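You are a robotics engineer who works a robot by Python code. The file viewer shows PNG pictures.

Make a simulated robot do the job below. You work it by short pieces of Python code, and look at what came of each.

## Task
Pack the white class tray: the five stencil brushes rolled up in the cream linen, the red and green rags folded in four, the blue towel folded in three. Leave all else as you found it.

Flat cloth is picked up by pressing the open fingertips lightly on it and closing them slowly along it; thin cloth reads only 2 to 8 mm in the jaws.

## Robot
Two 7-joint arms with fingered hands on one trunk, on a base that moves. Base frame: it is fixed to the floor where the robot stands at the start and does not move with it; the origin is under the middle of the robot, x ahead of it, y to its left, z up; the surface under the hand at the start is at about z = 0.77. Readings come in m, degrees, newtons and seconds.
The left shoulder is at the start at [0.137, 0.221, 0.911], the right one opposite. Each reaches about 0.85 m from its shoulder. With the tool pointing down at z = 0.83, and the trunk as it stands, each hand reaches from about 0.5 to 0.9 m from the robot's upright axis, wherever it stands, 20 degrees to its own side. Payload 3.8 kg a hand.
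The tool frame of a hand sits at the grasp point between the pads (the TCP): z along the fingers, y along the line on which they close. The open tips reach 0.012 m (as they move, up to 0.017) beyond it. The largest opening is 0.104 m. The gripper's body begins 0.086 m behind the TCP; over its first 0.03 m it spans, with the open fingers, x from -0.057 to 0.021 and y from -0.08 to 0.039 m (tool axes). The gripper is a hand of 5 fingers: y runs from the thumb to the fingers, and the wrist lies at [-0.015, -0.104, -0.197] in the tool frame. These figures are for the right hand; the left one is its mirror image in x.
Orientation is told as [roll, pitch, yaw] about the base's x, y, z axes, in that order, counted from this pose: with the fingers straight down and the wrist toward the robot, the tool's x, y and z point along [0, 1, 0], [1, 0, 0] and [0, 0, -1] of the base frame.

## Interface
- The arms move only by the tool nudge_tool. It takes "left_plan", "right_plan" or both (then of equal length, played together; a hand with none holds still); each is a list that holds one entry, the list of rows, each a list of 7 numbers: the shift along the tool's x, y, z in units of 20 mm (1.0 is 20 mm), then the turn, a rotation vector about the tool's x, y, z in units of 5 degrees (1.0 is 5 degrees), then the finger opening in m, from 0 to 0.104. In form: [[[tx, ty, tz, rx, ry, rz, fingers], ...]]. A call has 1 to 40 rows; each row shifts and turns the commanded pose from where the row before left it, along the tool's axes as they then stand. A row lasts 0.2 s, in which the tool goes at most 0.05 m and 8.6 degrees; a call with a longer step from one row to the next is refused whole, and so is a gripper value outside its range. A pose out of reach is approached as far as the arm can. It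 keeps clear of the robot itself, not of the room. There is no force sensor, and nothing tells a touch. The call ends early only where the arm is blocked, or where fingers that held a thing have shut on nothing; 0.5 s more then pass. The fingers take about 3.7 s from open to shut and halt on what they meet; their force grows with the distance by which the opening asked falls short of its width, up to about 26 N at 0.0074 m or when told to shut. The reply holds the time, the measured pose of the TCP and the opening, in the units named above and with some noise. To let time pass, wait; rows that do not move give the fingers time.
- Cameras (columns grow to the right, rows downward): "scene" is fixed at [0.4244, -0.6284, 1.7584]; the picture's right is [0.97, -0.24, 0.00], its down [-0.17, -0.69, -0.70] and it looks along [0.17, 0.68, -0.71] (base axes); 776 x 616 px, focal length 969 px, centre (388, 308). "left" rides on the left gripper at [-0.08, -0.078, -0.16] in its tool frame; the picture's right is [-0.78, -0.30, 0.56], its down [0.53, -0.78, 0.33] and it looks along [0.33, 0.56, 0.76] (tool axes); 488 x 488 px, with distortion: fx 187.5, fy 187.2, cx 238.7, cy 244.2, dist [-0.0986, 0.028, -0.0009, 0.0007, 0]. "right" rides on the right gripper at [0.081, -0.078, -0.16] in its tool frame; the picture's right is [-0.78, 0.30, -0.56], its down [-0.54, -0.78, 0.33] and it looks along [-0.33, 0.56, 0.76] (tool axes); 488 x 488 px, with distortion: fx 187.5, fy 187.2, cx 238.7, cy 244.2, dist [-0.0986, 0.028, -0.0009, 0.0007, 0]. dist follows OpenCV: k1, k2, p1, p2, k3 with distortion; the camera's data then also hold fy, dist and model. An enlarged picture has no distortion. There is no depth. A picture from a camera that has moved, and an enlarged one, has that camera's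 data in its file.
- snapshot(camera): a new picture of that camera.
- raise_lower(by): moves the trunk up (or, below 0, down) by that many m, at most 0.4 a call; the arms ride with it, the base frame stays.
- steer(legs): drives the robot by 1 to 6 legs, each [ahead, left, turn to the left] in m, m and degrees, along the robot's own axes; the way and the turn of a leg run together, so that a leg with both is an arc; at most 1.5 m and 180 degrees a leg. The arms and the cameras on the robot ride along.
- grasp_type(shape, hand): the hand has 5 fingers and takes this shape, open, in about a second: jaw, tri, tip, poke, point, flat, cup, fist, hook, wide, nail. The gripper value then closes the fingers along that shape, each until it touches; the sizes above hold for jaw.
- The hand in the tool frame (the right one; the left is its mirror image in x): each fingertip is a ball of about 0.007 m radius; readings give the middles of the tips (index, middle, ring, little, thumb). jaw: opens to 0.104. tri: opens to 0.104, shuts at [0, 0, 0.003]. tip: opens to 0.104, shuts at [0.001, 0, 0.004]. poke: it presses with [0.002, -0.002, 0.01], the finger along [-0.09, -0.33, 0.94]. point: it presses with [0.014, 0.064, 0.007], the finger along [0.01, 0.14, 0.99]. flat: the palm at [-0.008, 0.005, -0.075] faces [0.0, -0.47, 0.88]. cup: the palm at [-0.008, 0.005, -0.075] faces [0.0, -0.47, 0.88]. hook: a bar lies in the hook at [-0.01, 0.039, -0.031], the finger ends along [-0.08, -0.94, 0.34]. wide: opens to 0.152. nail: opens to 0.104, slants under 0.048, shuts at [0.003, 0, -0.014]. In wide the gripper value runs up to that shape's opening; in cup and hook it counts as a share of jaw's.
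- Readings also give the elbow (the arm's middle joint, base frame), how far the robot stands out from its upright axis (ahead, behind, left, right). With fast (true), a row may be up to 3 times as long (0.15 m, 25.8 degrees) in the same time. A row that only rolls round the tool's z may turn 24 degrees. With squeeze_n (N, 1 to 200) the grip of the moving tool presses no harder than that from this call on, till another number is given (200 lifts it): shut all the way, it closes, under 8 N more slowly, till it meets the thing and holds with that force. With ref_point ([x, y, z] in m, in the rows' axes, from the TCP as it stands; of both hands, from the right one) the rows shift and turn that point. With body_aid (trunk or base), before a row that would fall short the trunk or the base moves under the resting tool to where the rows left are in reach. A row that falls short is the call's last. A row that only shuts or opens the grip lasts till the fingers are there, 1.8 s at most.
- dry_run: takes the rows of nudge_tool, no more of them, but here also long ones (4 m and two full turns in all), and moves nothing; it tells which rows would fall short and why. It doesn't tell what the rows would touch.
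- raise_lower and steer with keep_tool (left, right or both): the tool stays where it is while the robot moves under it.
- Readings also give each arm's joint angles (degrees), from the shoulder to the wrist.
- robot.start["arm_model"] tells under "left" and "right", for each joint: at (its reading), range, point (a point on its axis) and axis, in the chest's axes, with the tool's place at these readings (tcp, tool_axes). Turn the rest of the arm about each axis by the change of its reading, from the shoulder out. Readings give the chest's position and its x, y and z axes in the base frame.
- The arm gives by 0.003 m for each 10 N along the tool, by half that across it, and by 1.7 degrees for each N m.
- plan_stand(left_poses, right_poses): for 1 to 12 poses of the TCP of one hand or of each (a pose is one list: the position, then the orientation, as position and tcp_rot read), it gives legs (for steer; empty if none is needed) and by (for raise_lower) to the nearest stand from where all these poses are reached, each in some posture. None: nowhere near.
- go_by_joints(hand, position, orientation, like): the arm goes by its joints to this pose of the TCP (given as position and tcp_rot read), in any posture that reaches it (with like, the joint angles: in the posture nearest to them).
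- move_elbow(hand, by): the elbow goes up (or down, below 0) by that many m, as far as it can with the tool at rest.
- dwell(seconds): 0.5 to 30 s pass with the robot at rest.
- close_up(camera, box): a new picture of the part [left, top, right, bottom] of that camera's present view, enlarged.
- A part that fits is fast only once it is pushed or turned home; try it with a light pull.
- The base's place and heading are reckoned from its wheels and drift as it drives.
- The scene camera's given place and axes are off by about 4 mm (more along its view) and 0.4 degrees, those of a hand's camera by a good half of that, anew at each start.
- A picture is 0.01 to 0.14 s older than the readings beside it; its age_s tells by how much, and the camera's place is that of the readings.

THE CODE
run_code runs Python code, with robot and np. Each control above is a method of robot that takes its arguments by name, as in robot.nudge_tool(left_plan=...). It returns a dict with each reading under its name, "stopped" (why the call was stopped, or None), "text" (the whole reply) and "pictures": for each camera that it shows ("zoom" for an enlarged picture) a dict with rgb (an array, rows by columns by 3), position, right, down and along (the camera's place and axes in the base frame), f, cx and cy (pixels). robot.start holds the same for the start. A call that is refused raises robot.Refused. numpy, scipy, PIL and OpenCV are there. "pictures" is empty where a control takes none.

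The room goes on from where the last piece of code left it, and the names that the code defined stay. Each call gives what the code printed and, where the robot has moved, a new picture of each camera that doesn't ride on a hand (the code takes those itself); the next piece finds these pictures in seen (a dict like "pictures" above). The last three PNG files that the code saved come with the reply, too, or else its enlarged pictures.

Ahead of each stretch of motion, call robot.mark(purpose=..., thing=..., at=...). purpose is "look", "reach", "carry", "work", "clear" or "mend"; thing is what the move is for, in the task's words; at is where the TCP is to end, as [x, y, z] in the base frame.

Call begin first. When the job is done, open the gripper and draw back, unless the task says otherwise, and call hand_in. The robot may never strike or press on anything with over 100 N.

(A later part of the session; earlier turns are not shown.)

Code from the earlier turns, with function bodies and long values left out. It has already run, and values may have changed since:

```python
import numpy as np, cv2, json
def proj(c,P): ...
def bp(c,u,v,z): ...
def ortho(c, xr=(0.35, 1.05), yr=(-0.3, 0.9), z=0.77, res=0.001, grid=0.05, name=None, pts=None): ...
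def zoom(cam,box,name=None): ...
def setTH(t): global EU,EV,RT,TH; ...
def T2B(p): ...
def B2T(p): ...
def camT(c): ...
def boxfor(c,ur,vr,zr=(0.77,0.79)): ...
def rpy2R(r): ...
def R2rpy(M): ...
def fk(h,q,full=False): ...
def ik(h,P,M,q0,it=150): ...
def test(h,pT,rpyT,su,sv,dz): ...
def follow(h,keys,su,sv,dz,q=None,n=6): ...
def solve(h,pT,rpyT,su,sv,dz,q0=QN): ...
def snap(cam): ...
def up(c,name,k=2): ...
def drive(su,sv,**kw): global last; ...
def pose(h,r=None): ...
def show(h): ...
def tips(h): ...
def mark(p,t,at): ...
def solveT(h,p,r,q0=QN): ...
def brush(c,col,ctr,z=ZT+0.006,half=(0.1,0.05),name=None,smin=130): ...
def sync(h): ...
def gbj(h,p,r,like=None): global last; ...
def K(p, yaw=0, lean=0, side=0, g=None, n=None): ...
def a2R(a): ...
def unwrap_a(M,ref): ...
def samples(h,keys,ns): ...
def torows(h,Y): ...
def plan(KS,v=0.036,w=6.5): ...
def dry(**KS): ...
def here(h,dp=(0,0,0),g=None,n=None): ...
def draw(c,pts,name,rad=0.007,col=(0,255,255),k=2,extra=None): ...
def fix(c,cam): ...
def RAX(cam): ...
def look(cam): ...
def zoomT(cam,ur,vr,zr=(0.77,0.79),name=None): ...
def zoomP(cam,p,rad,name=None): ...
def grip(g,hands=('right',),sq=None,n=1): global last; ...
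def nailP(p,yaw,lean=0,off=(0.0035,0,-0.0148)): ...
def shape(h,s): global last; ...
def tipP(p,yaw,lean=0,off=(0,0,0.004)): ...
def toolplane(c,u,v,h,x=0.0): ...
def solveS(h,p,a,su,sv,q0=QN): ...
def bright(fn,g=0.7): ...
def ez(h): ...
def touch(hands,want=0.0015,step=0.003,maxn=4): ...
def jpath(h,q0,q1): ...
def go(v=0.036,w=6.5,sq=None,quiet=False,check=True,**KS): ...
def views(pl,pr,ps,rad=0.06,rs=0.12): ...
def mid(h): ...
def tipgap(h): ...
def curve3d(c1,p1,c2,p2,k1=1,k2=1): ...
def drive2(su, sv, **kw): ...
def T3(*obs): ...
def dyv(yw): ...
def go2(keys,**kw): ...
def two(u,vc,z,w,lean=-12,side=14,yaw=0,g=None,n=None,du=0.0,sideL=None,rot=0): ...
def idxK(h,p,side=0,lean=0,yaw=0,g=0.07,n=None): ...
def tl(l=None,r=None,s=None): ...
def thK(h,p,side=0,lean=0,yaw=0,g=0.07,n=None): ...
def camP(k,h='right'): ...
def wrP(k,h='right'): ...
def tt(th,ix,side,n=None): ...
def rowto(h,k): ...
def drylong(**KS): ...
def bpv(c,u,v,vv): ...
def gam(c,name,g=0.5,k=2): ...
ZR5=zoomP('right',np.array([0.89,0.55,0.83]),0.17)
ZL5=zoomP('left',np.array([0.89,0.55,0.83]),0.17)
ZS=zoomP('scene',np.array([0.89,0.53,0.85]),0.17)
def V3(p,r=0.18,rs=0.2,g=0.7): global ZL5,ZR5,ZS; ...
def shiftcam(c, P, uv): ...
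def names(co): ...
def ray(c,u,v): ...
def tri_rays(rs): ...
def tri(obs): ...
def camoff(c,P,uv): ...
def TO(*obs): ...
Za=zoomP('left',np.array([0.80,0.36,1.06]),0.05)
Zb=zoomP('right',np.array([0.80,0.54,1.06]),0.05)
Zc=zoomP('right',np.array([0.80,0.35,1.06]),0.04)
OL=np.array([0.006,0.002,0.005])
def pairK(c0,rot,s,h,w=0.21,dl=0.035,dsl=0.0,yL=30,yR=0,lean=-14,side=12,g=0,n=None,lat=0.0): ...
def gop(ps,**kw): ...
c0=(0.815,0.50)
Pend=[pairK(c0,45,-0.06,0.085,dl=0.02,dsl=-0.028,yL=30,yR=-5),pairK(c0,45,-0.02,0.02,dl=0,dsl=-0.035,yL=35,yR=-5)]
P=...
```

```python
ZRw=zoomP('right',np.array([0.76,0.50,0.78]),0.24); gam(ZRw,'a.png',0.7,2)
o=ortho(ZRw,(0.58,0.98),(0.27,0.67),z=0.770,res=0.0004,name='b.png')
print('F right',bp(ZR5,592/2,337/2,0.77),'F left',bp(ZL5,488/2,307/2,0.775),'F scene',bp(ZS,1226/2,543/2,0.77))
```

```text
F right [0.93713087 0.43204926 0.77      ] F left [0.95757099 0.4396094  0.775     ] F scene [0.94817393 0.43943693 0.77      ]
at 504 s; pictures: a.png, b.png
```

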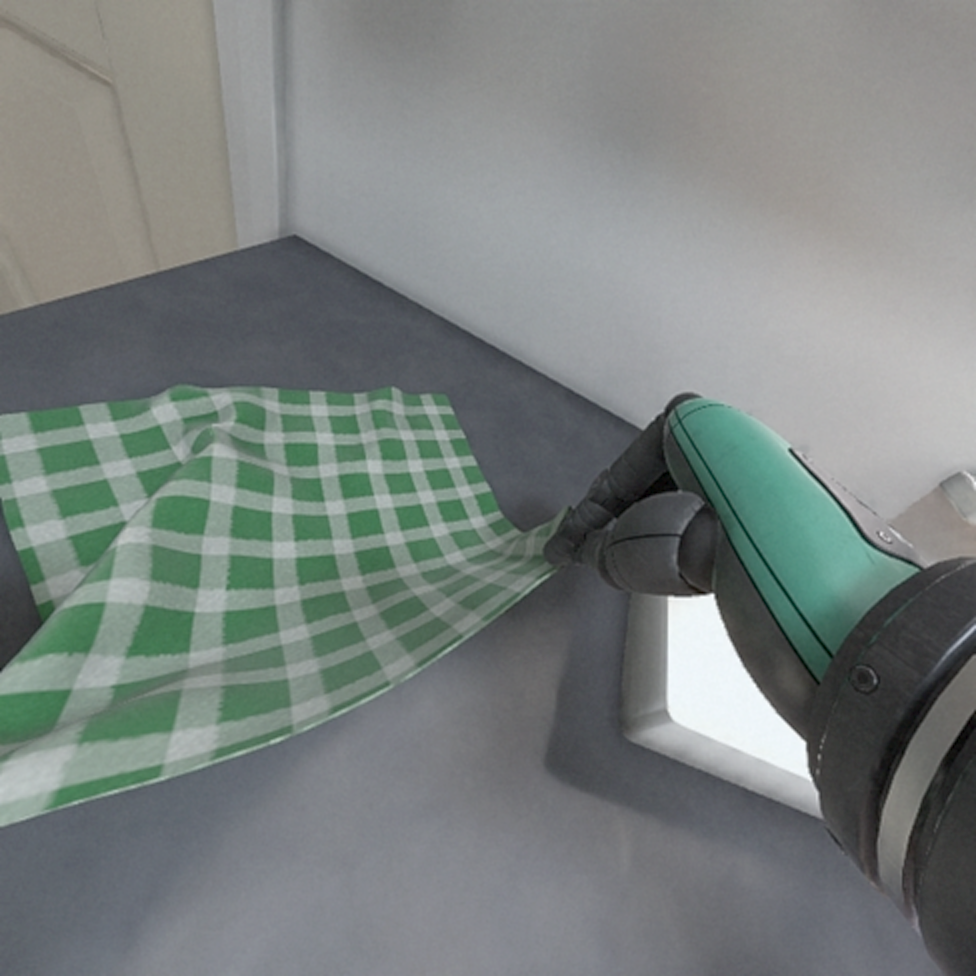

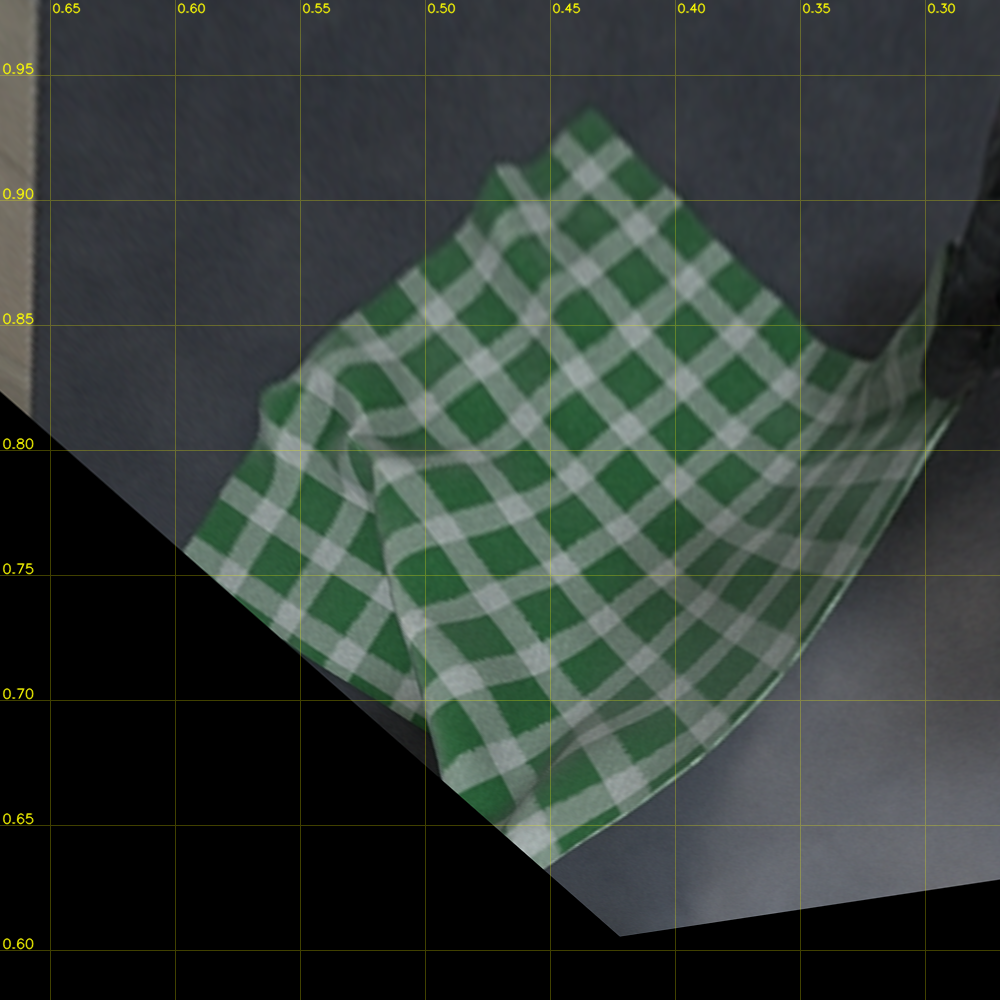

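```python
mark('work','green rag',[0.919,0.439,0.787])
f_=np.array([np.cos(np.radians(43)),np.sin(np.radians(43)),0]); l_=np.array([-f_[1],f_[0],0])
def PP(s,lat,h): return np.array([c0[0],c0[1],0.77+h])+s*f_+lat*l_
kr=[K(PP(-0.09,-0.107,0.115),yaw=-2,lean=-14,side=12,g=0,n=3),K(PP(-0.02,-0.111,0.085),yaw=-3,lean=-14,side=12,g=0,n=3),K(PP(0.022,-0.115,0.037),yaw=-3,lean=-14,side=12,g=0,n=3),K(PP(0.033,-0.1155,0.018),yaw=-3,lean=-14,side=12,g=0,n=2)]
kl=[K(PP(-0.105,0.107,0.075)+OL,yaw=20,lean=-14,side=-12,g=0,n=3),K(PP(-0.055,0.102,0.058)+OL,yaw=25,lean=-14,side=-12,g=0,n=3),K(PP(-0.028,0.097,0.032)+OL,yaw=29,lean=-14,side=-12,g=0,n=3),K(PP(-0.023,0.095,0.022)+OL,yaw=30,lean=-14,side=-12,g=0,n=2)]
for a,b in zip(kl,kr): print(np.linalg.norm(a['p']-OL-b['p']).round(3), np.linalg.norm(camP(a,'left')-wrP(b,'right')).round(3))
go(left=kl,right=kr,sq=12)
V3([0.80,0.49,0.785],0.16,0.2)
```

```text
0.218 0.157
0.218 0.14
0.218 0.13
0.218 0.127
left [0.7396 0.5562 0.7972] [-12.1 -14.   30.1] gap 0.0092 q [78.3, 38.5, -89.2, 112.5, 15.7, -89.1, 111.2] elbow [0.47 0.84 1.  ] t 507.7
   err mm [0.2 0.4 0.2] rows 11
right [0.9182 0.4385 0.7875] [ 11.7 -14.3  -2.7] gap 0.0 q [93.4, 15.5, -104.2, 61.0, 39.6, -37.7, 83.7] elbow [0.53 0.19 1.05] t 507.7
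   err mm [ 0.3  0.5 -0.5] rows 11
at 511 s; pictures: scene, a.png, b.png, c.png
```

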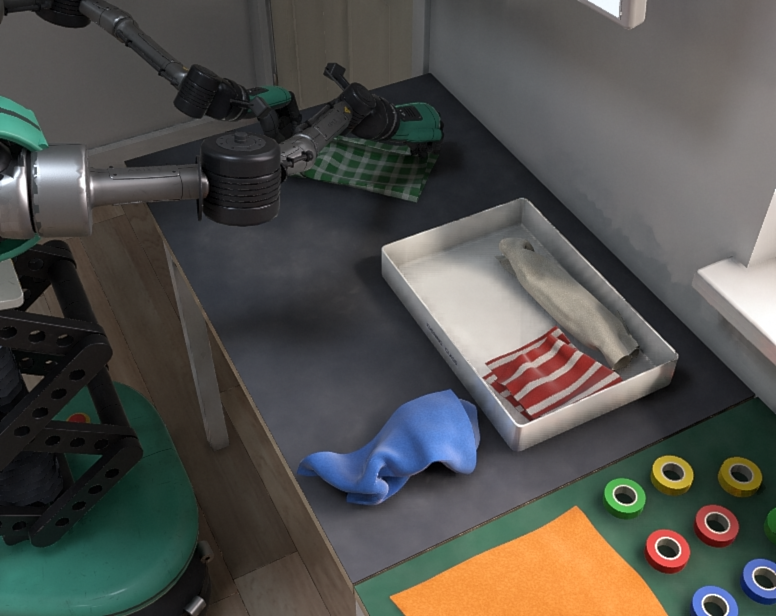

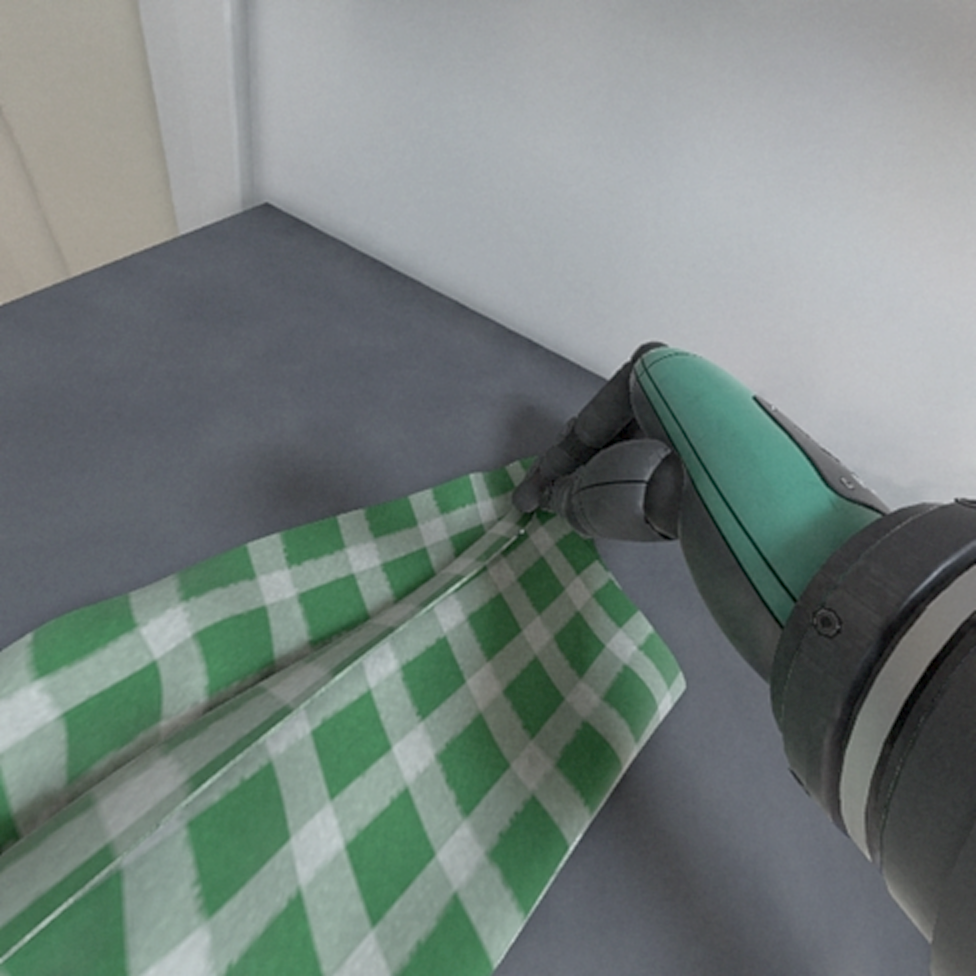

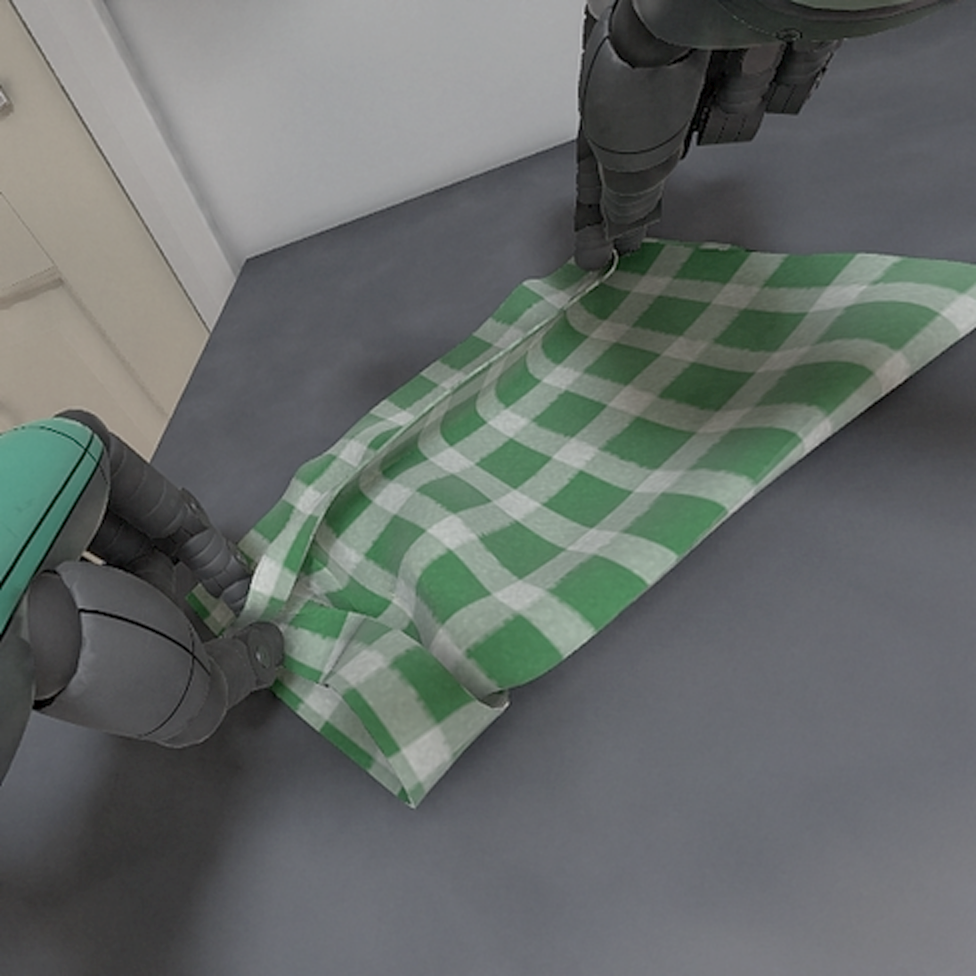

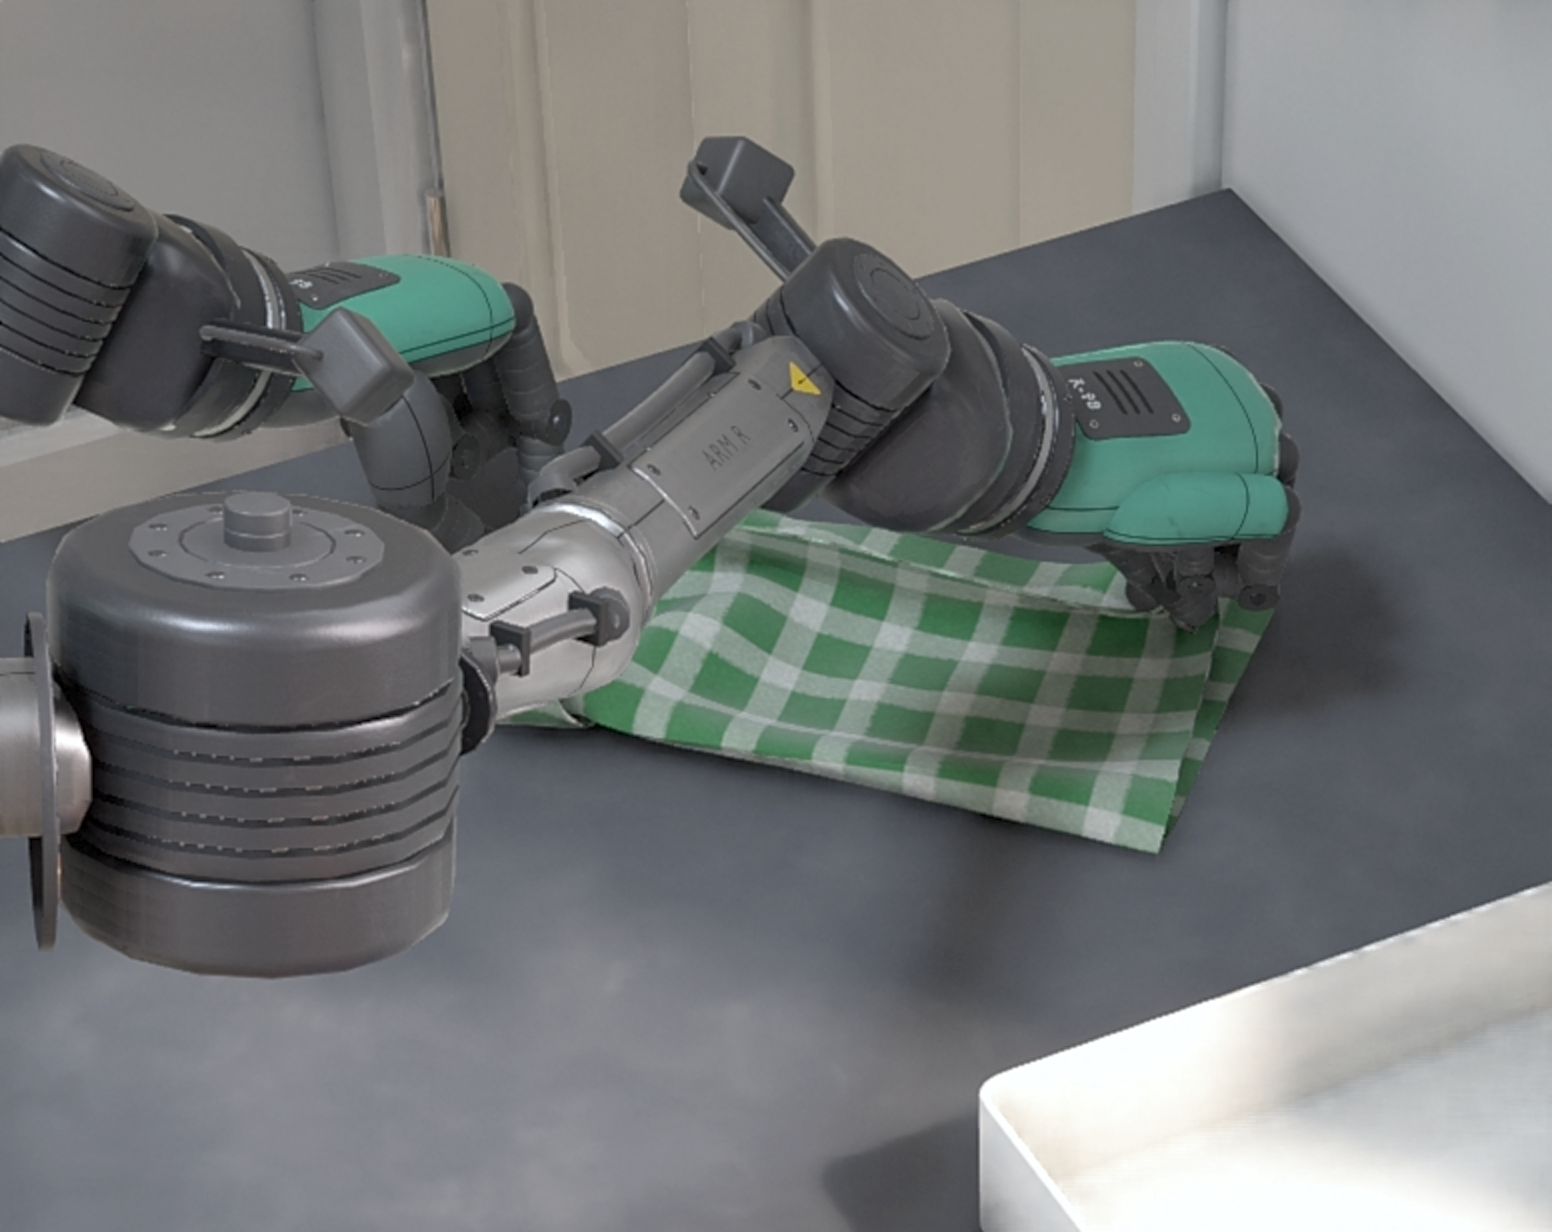

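```python
o=ortho(ZL5,(0.62,0.98),(0.29,0.65),z=0.778,res=0.00036,name='a.png')
Za=zoomP('left',np.array([0.725,0.53,0.785]),0.075); gam(Za,'b.png',0.7,2)
Zb=zoomP('right',np.array([0.75,0.54,0.785]),0.09); gam(Zb,'c.png',0.7,2)
for nm,uv in [('crease R',(1160,852)),('crease mid',(830,780)),('crease kink',(597,725)),('F',(1278,603)),('hem',(1000,552)),('hem2',(850,525))]:
    p=bp(ZS,uv[0]/2,uv[1]/2,0.773); d=p-np.array([c0[0],c0[1],0]); print(nm,p.round(3),(d@f_).round(3),(d@l_).round(3))
```

```text
Traceback (most recent call last):
  File "code218", line 3, in <module>
    Zb=zoomP('right',np.array([0.75,0.54,0.785]),0.09); gam(Zb,'c.png',0.7,2)
  File "code16", line 18, in zoomP
    return fix(zoom(cam,[int(max(0,uv[0]-r*W/H)),int(max(0,uv[1]-r)),int(min(W,uv[0]+r*W/H)),int(min(H,uv[1]+r))],name),cam)
               ~~~~^^^^^^^^^^^^^^^^^^^^^^^^^^^^^^^^^^^^^^^^^^^^^^^^^^^^^^^^^^^^^^^^^^^^^^^^^^^^^^^^^^^^^^^^^^^^^^^^^^^^
  File "code3", line 3, in zoom
    r=robot.close_up(camera=cam,box=list(box)); c=r['pictures']['zoom']
Refused: 924 is not a number from 0 to 488
at 515 s; pictures: a.png, b.png
```

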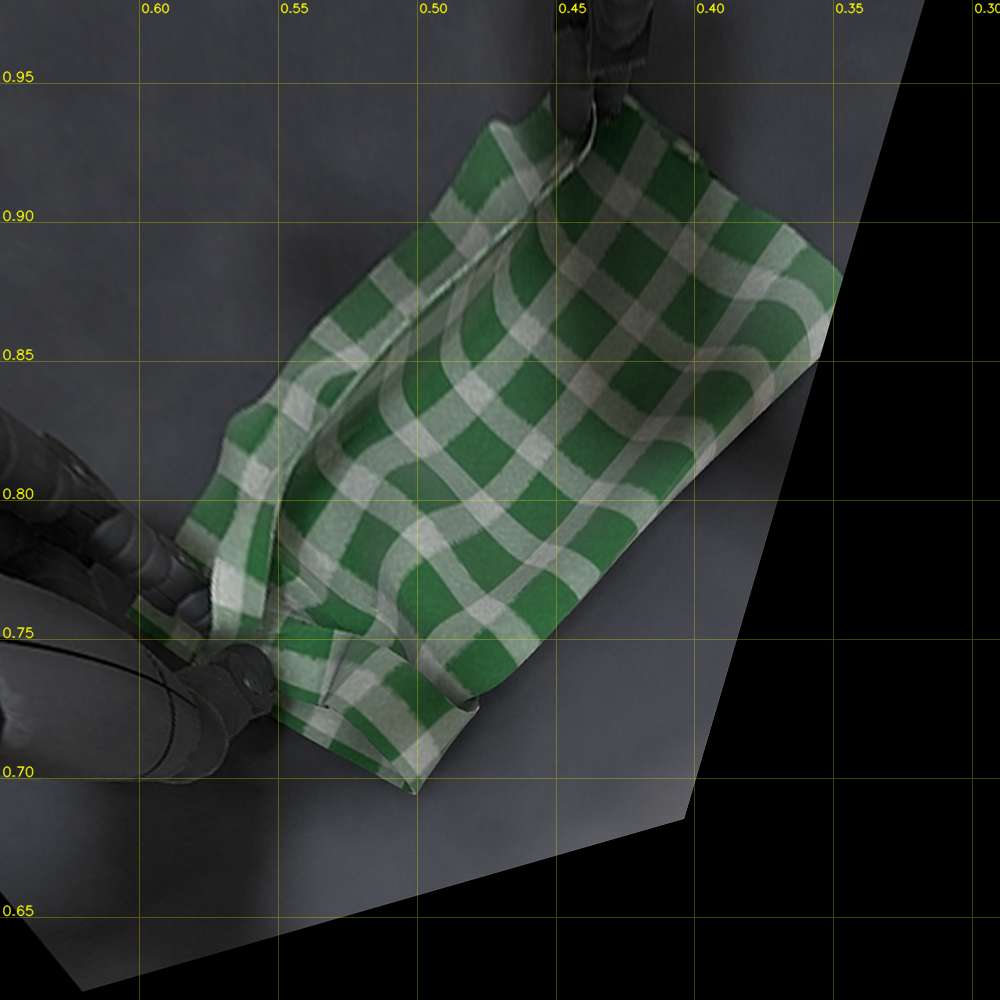

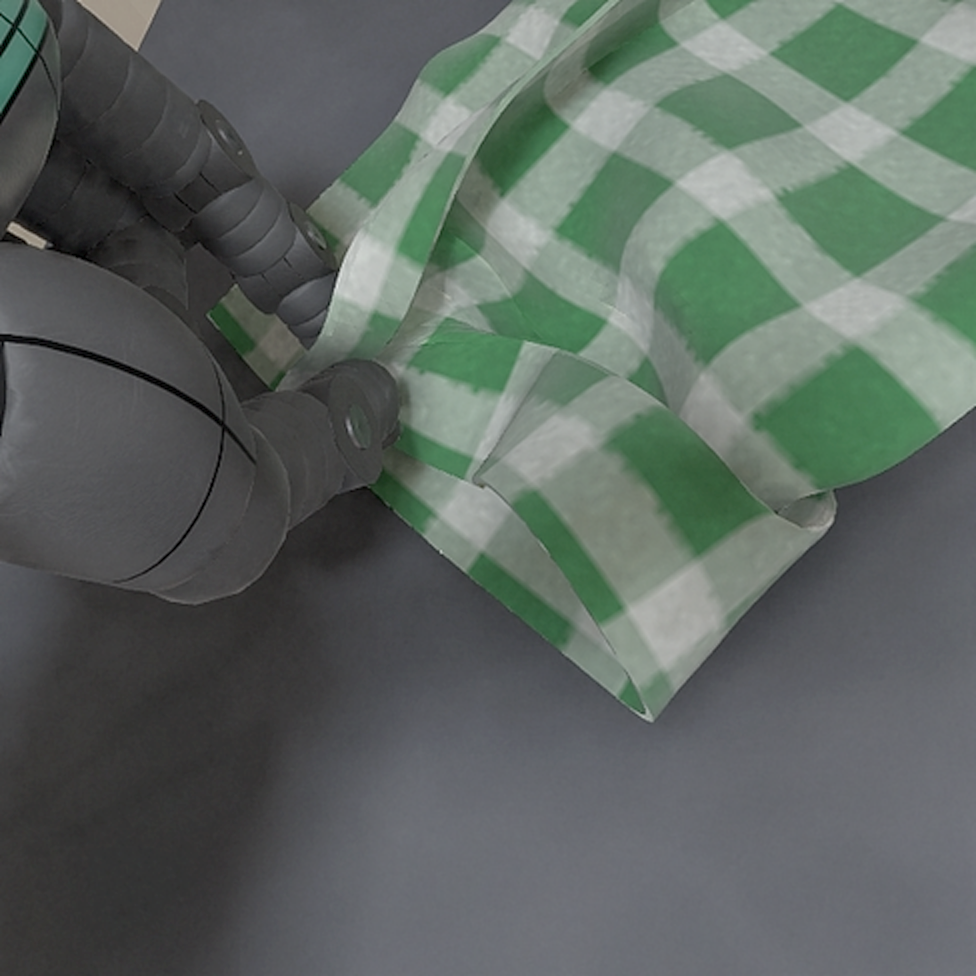

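```python
mark('clear','green rag',[0.90,0.44,0.85])
tL=tips('left')[4]; tR=tips('right')[4]; print(tL,tR)
Z=np.array([0,0,1.])
kl=[here('left',0.005*f_,g=0,n=1),thK('left',tL+0.006*f_,-12,-14,30,0.016,n=3),thK('left',tL+0.047*f_+0.004*l_-0.001*Z,-12,-16,30,0.035,n=4),thK('left',tL+0.045*f_+0.05*Z,-12,-16,25,0.035,n=3)]
kr=[here('right',(0,0,0),g=0,n=1),thK('right',tR-0.004*f_+0.002*Z,12,-14,-3,0.016,n=3),thK('right',tR+0.022*f_+0.004*l_+0.003*Z,12,-16,0,0.035,n=4),thK('right',tR+0.01*f_+0.055*Z,12,-16,5,0.035,n=3)]
go(left=kl,right=kr,sq=200)
V3([0.80,0.49,0.785],0.16,0.2)
```

```text
[0.73294284 0.55110844 0.79367129] [0.91889345 0.43169807 0.78504531]
left [0.7863 0.5929 0.8535] [-12.2 -16.   25. ] gap 0.0354 q [85.0, 45.3, -86.5, 111.0, 22.0, -78.9, 100.9] elbow [0.46 0.87 1.04] t 518.8
   err mm [-0.3  0.7  0.1] rows 11
right [0.9492 0.4408 0.8493] [ 12.  -16.    5.1] gap 0.0354 q [98.4, 14.0, -103.6, 53.4, 58.8, -30.0, 61.1] elbow [0.53 0.19 1.07] t 518.8
   err mm [-0.2  0.9 -0.5] rows 11
at 519 s; pictures: scene, a.png, b.png, c.png
```

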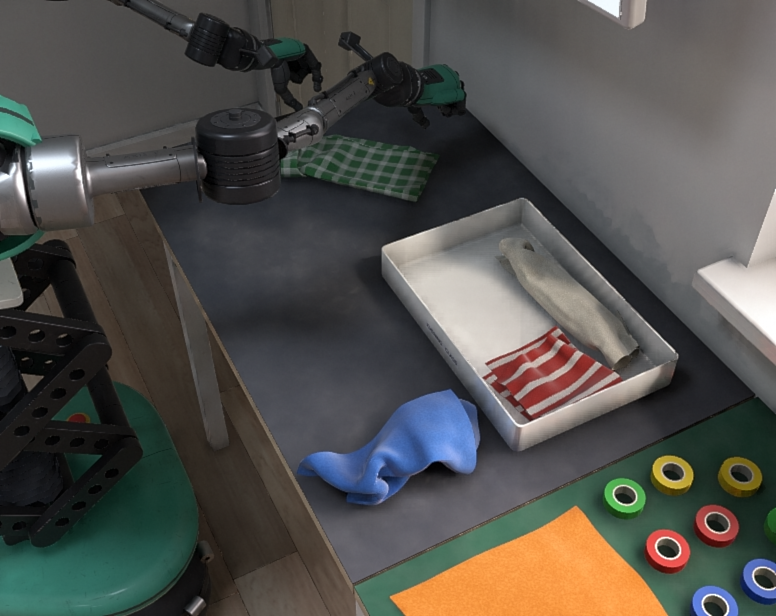

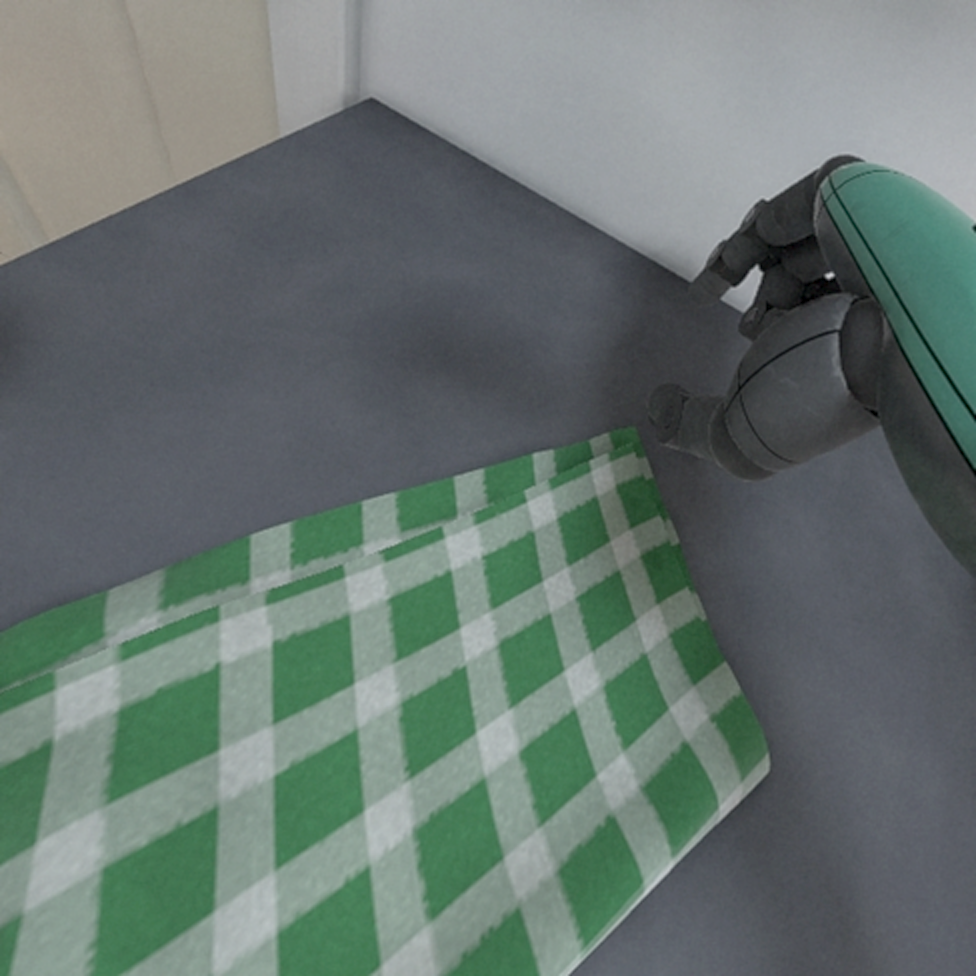

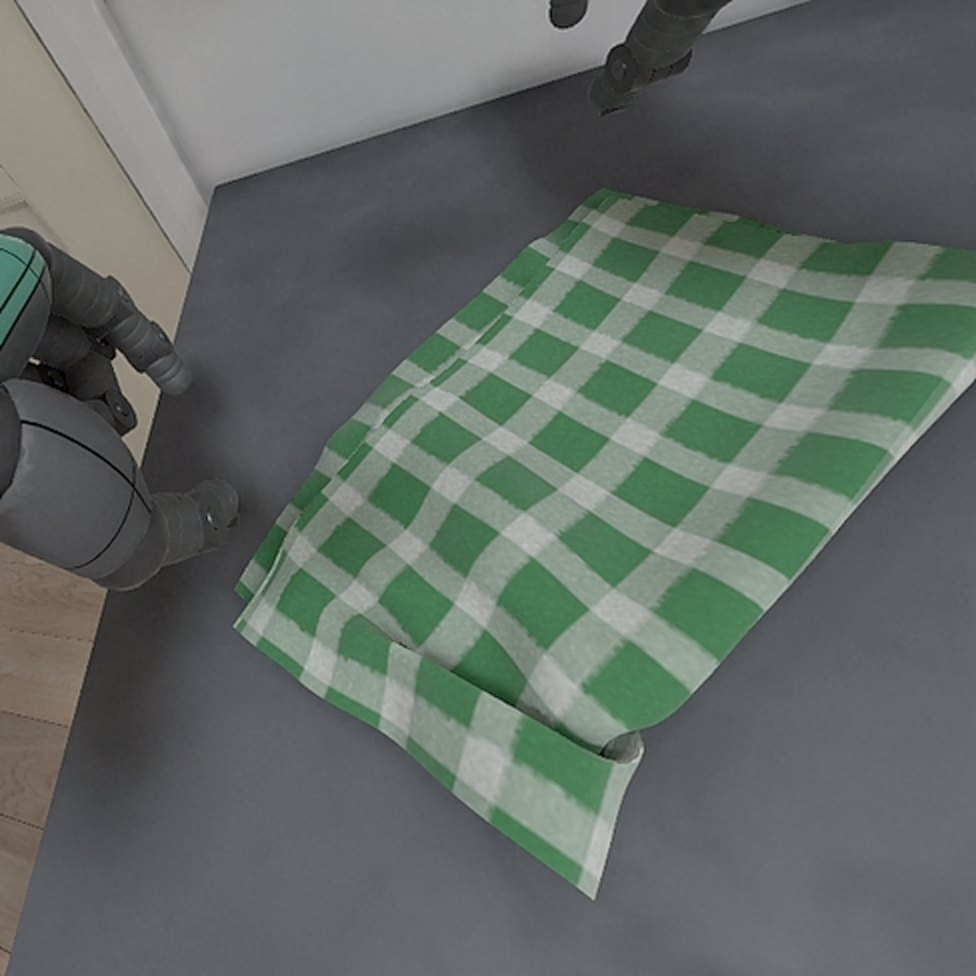

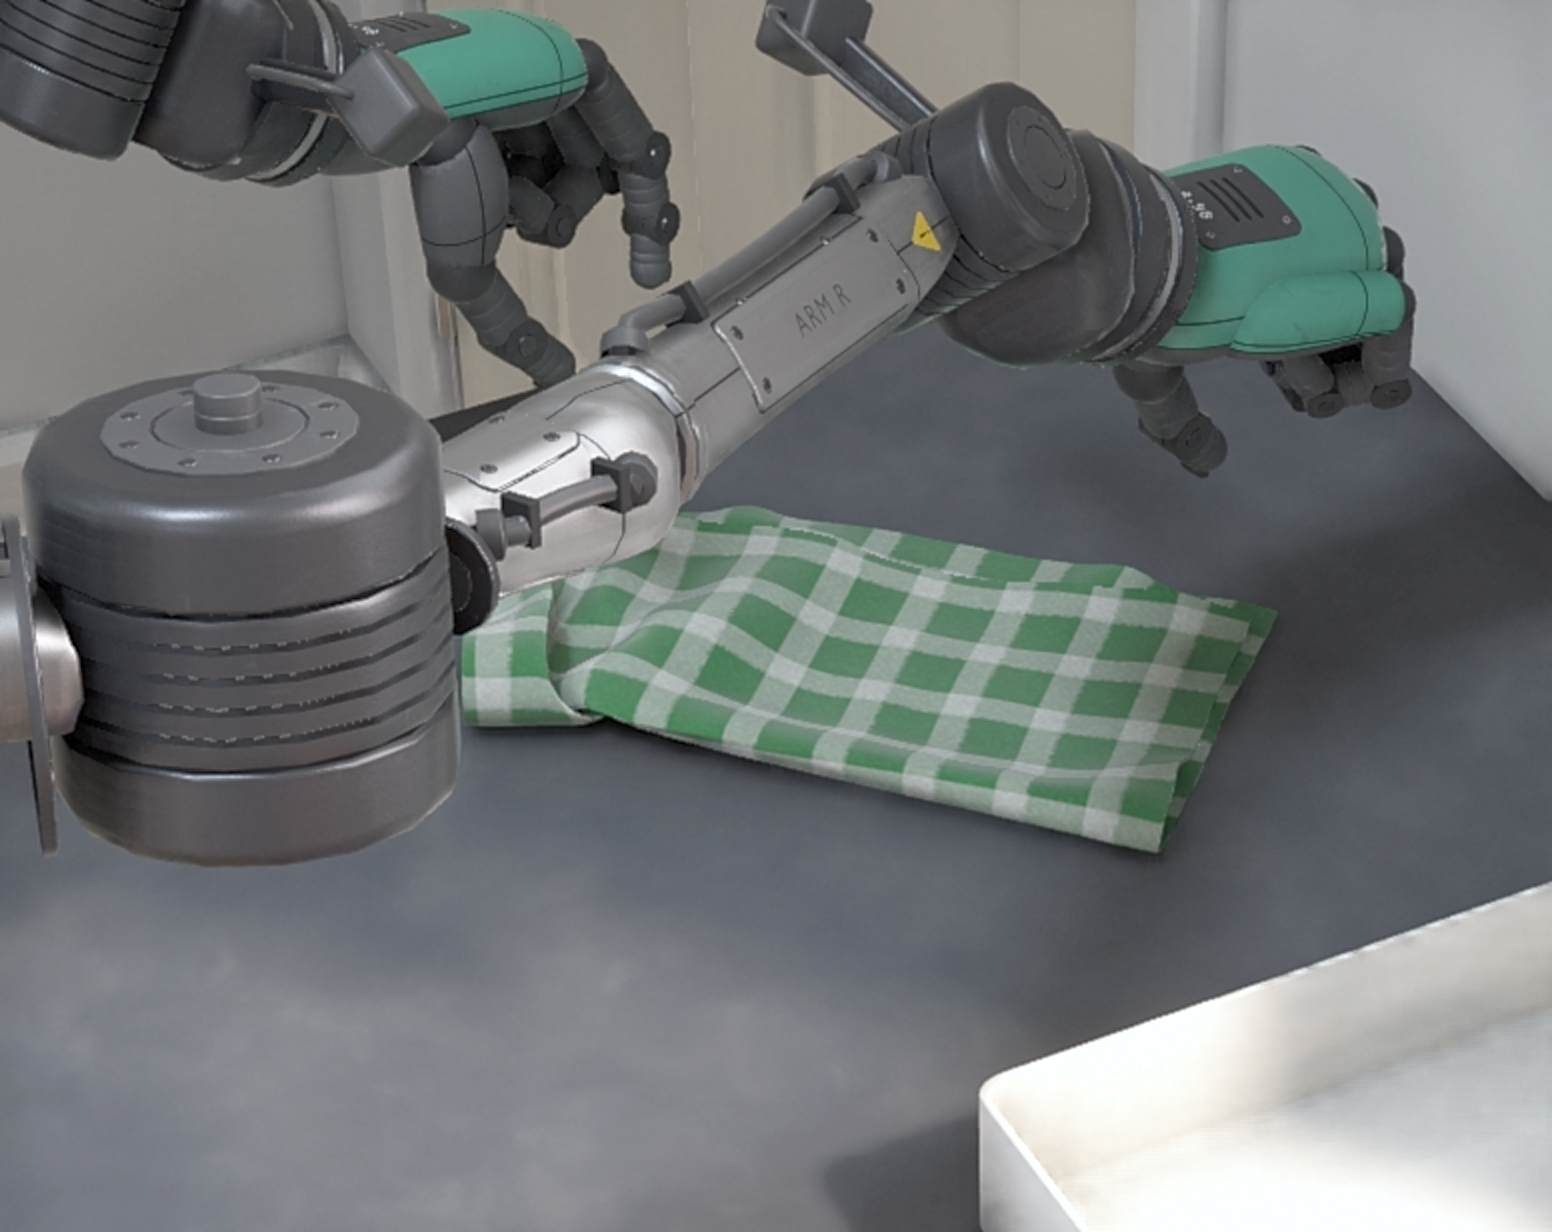

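```python
Zw=zoomP('left',np.array([0.79,0.47,0.78]),0.2)
o=ortho(Zw,(0.62,0.98),(0.29,0.65),z=0.779,res=0.00036,name='a.png')
o=ortho(ZS,(0.62,0.98),(0.29,0.65),z=0.775,res=0.00036,name='b.png')
```

```text
at 519 s; pictures: a.png, b.png
```

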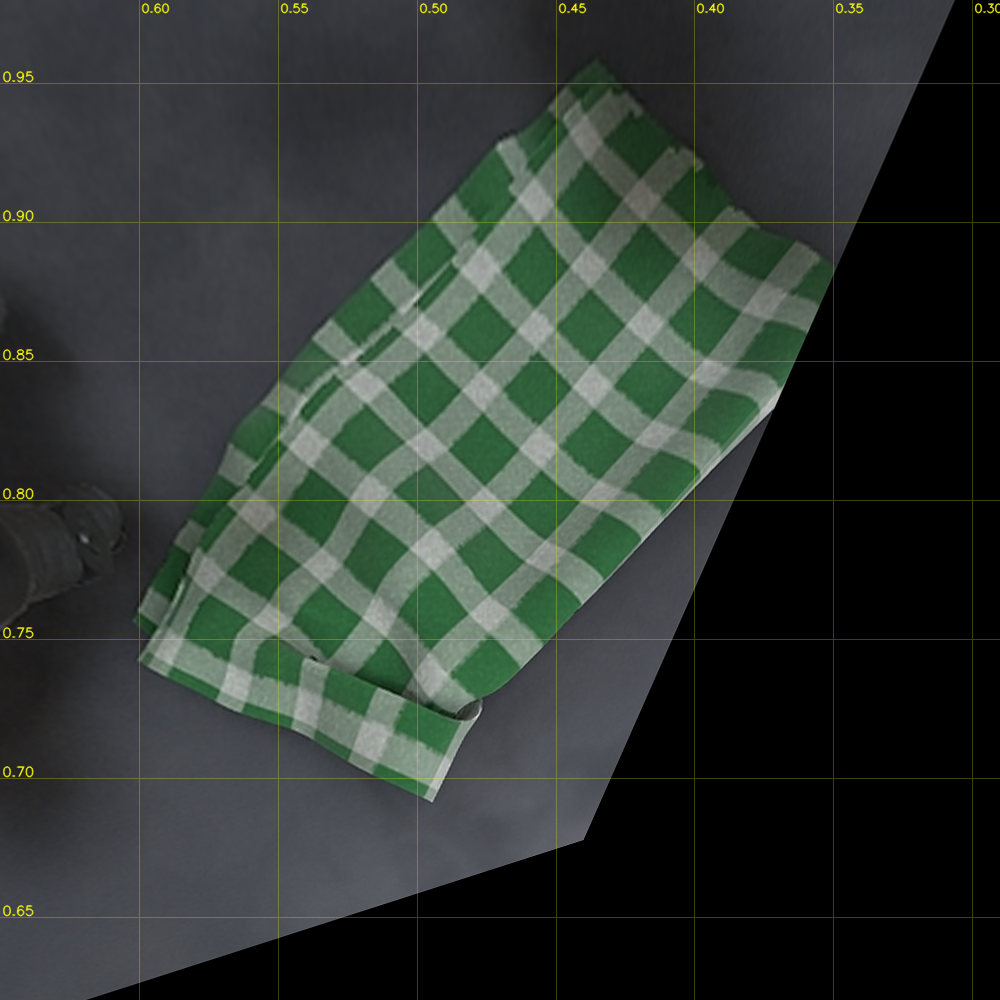

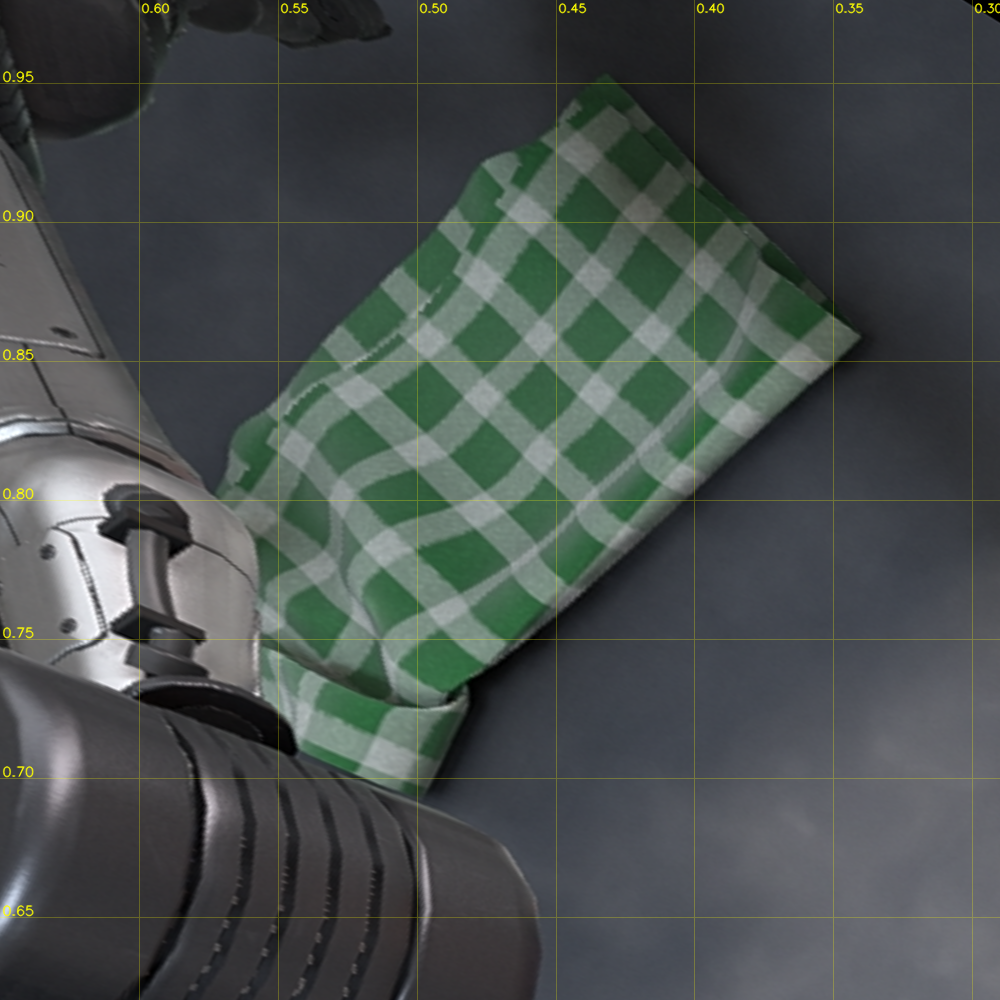

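```python
mark('work','green rag',[0.70,0.525,0.80])
pL=np.array([0.707,0.509,0.7835]); pR=np.array([0.846,0.387,0.7785])
kl=[thK('left',pL+0.03*Z,-12,-22,2,0.035,n=5),thK('left',pL,-12,-22,0,0.035,n=3)]
kr=[thK('right',pR+0.03*Z,12,-22,0,0.035,n=5),thK('right',pR,12,-22,0,0.035,n=3)]
go(left=kl,right=kr)
print(tips('left')[4],tips('right')[4])
Za=zoomP('left',pL+np.array([0.02,0,0]),0.07); gam(Za,'a.png',0.7,2)
Zb=zoomP('right',pR,0.07); gam(Zb,'b.png',0.7,2)
```

```text
left [0.7284 0.51   0.7977] [-12.3 -21.9   0.3] gap 0.0354 q [78.3, 45.8, -94.4, 117.8, 4.1, -62.3, 99.5] elbow [0.45 0.87 1.01] t 520.7
   err mm [-0.6  0.4  2.1] rows 8
right [0.8679 0.3876 0.7914] [ 12.  -22.3   0.2] gap 0.0354 q [89.6, 34.1, -101.8, 86.1, 14.9, -40.6, 97.4] elbow [0.5  0.1  1.04] t 520.7
   err mm [-0.1  1.2  0.8] rows 8
[0.70613063 0.50931998 0.78510435] [0.8451087  0.38896018 0.77828238]
at 521 s; pictures: scene, a.png, b.png
```

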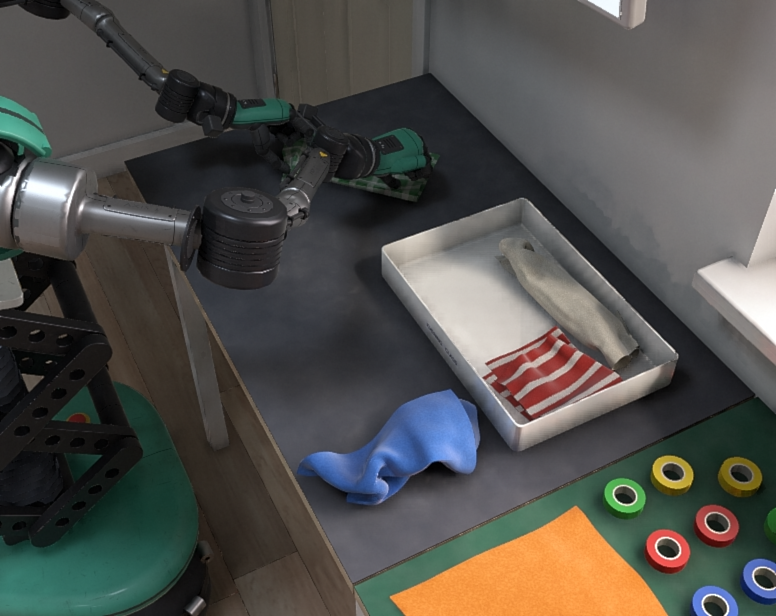

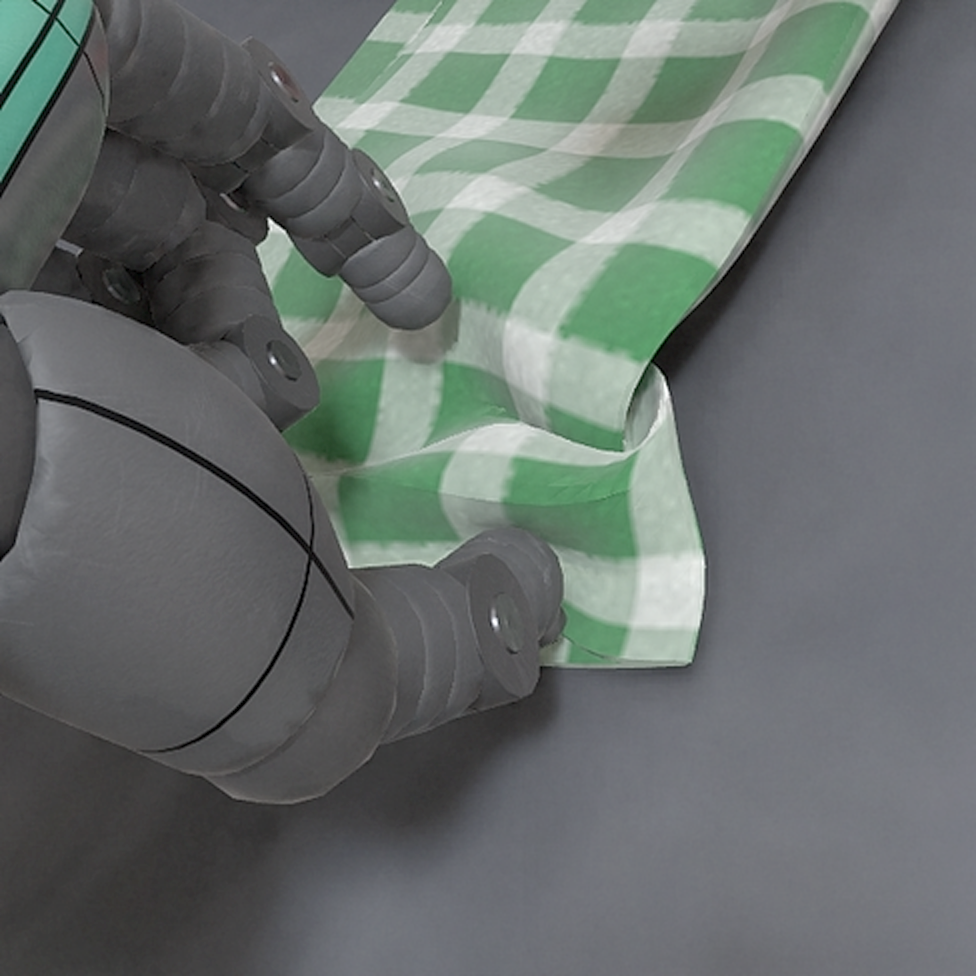

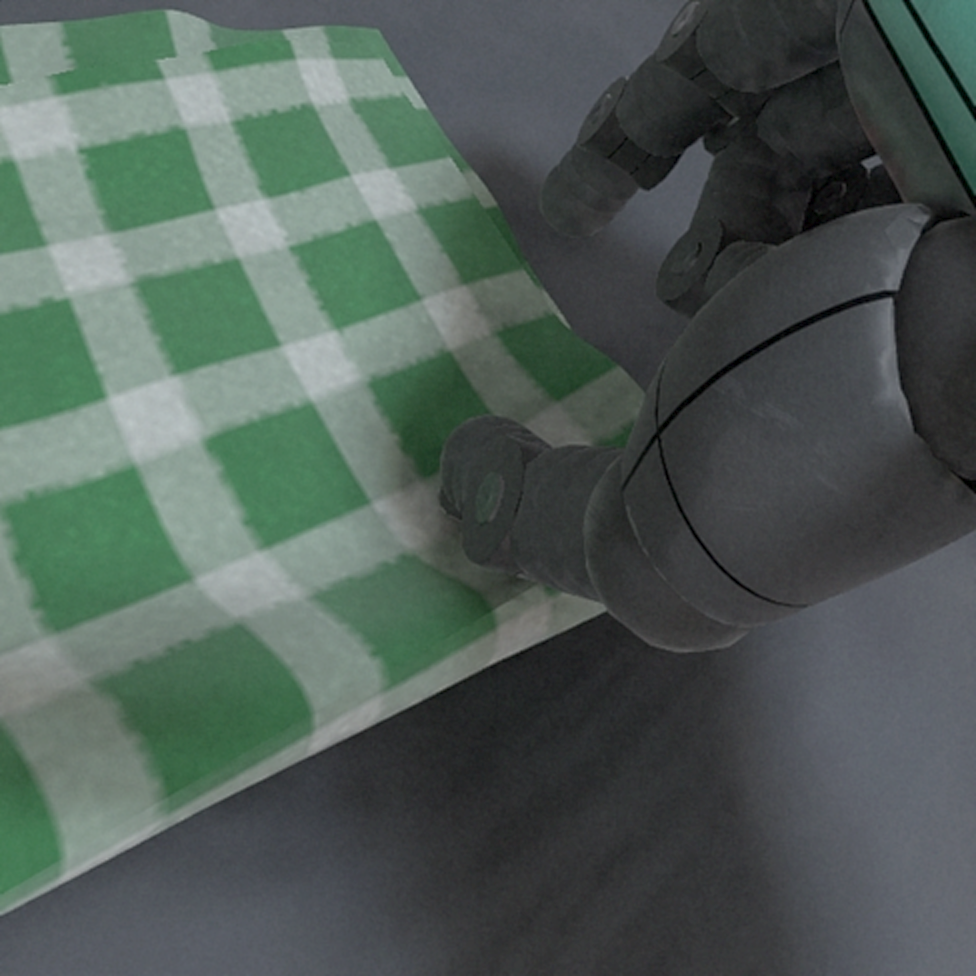

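```python
go(left=[here('left',(-0.033,0.019,0.0007),n=5)],right=[here('right',(0,0,-0.0007),n=5)])
Za=zoomP('left',np.array([0.74,0.50,0.78]),0.11); gam(Za,'a.png',0.7,2)
Zb=zoomP('right',np.array([0.80,0.47,0.78]),0.12); gam(Zb,'b.png',0.7,2)
```

```text
left [0.6959 0.5283 0.7976] [-12.3 -21.9   0.3] gap 0.0357 q [77.1, 51.6, -95.9, 125.2, 0.9, -64.0, 101.3] elbow [0.43 0.89 1.01] t 522.2
   err mm [-0.2 -0.3  1.3] rows 5
right [0.8682 0.3873 0.7898] [ 12.  -22.2   0.2] gap 0.0354 q [89.4, 33.9, -101.8, 85.8, 14.7, -40.4, 97.5] elbow [0.5  0.1  1.04] t 522.2
   err mm [ 0.1  0.9 -0.1] rows 5
at 522 s; pictures: scene, a.png, b.png
```

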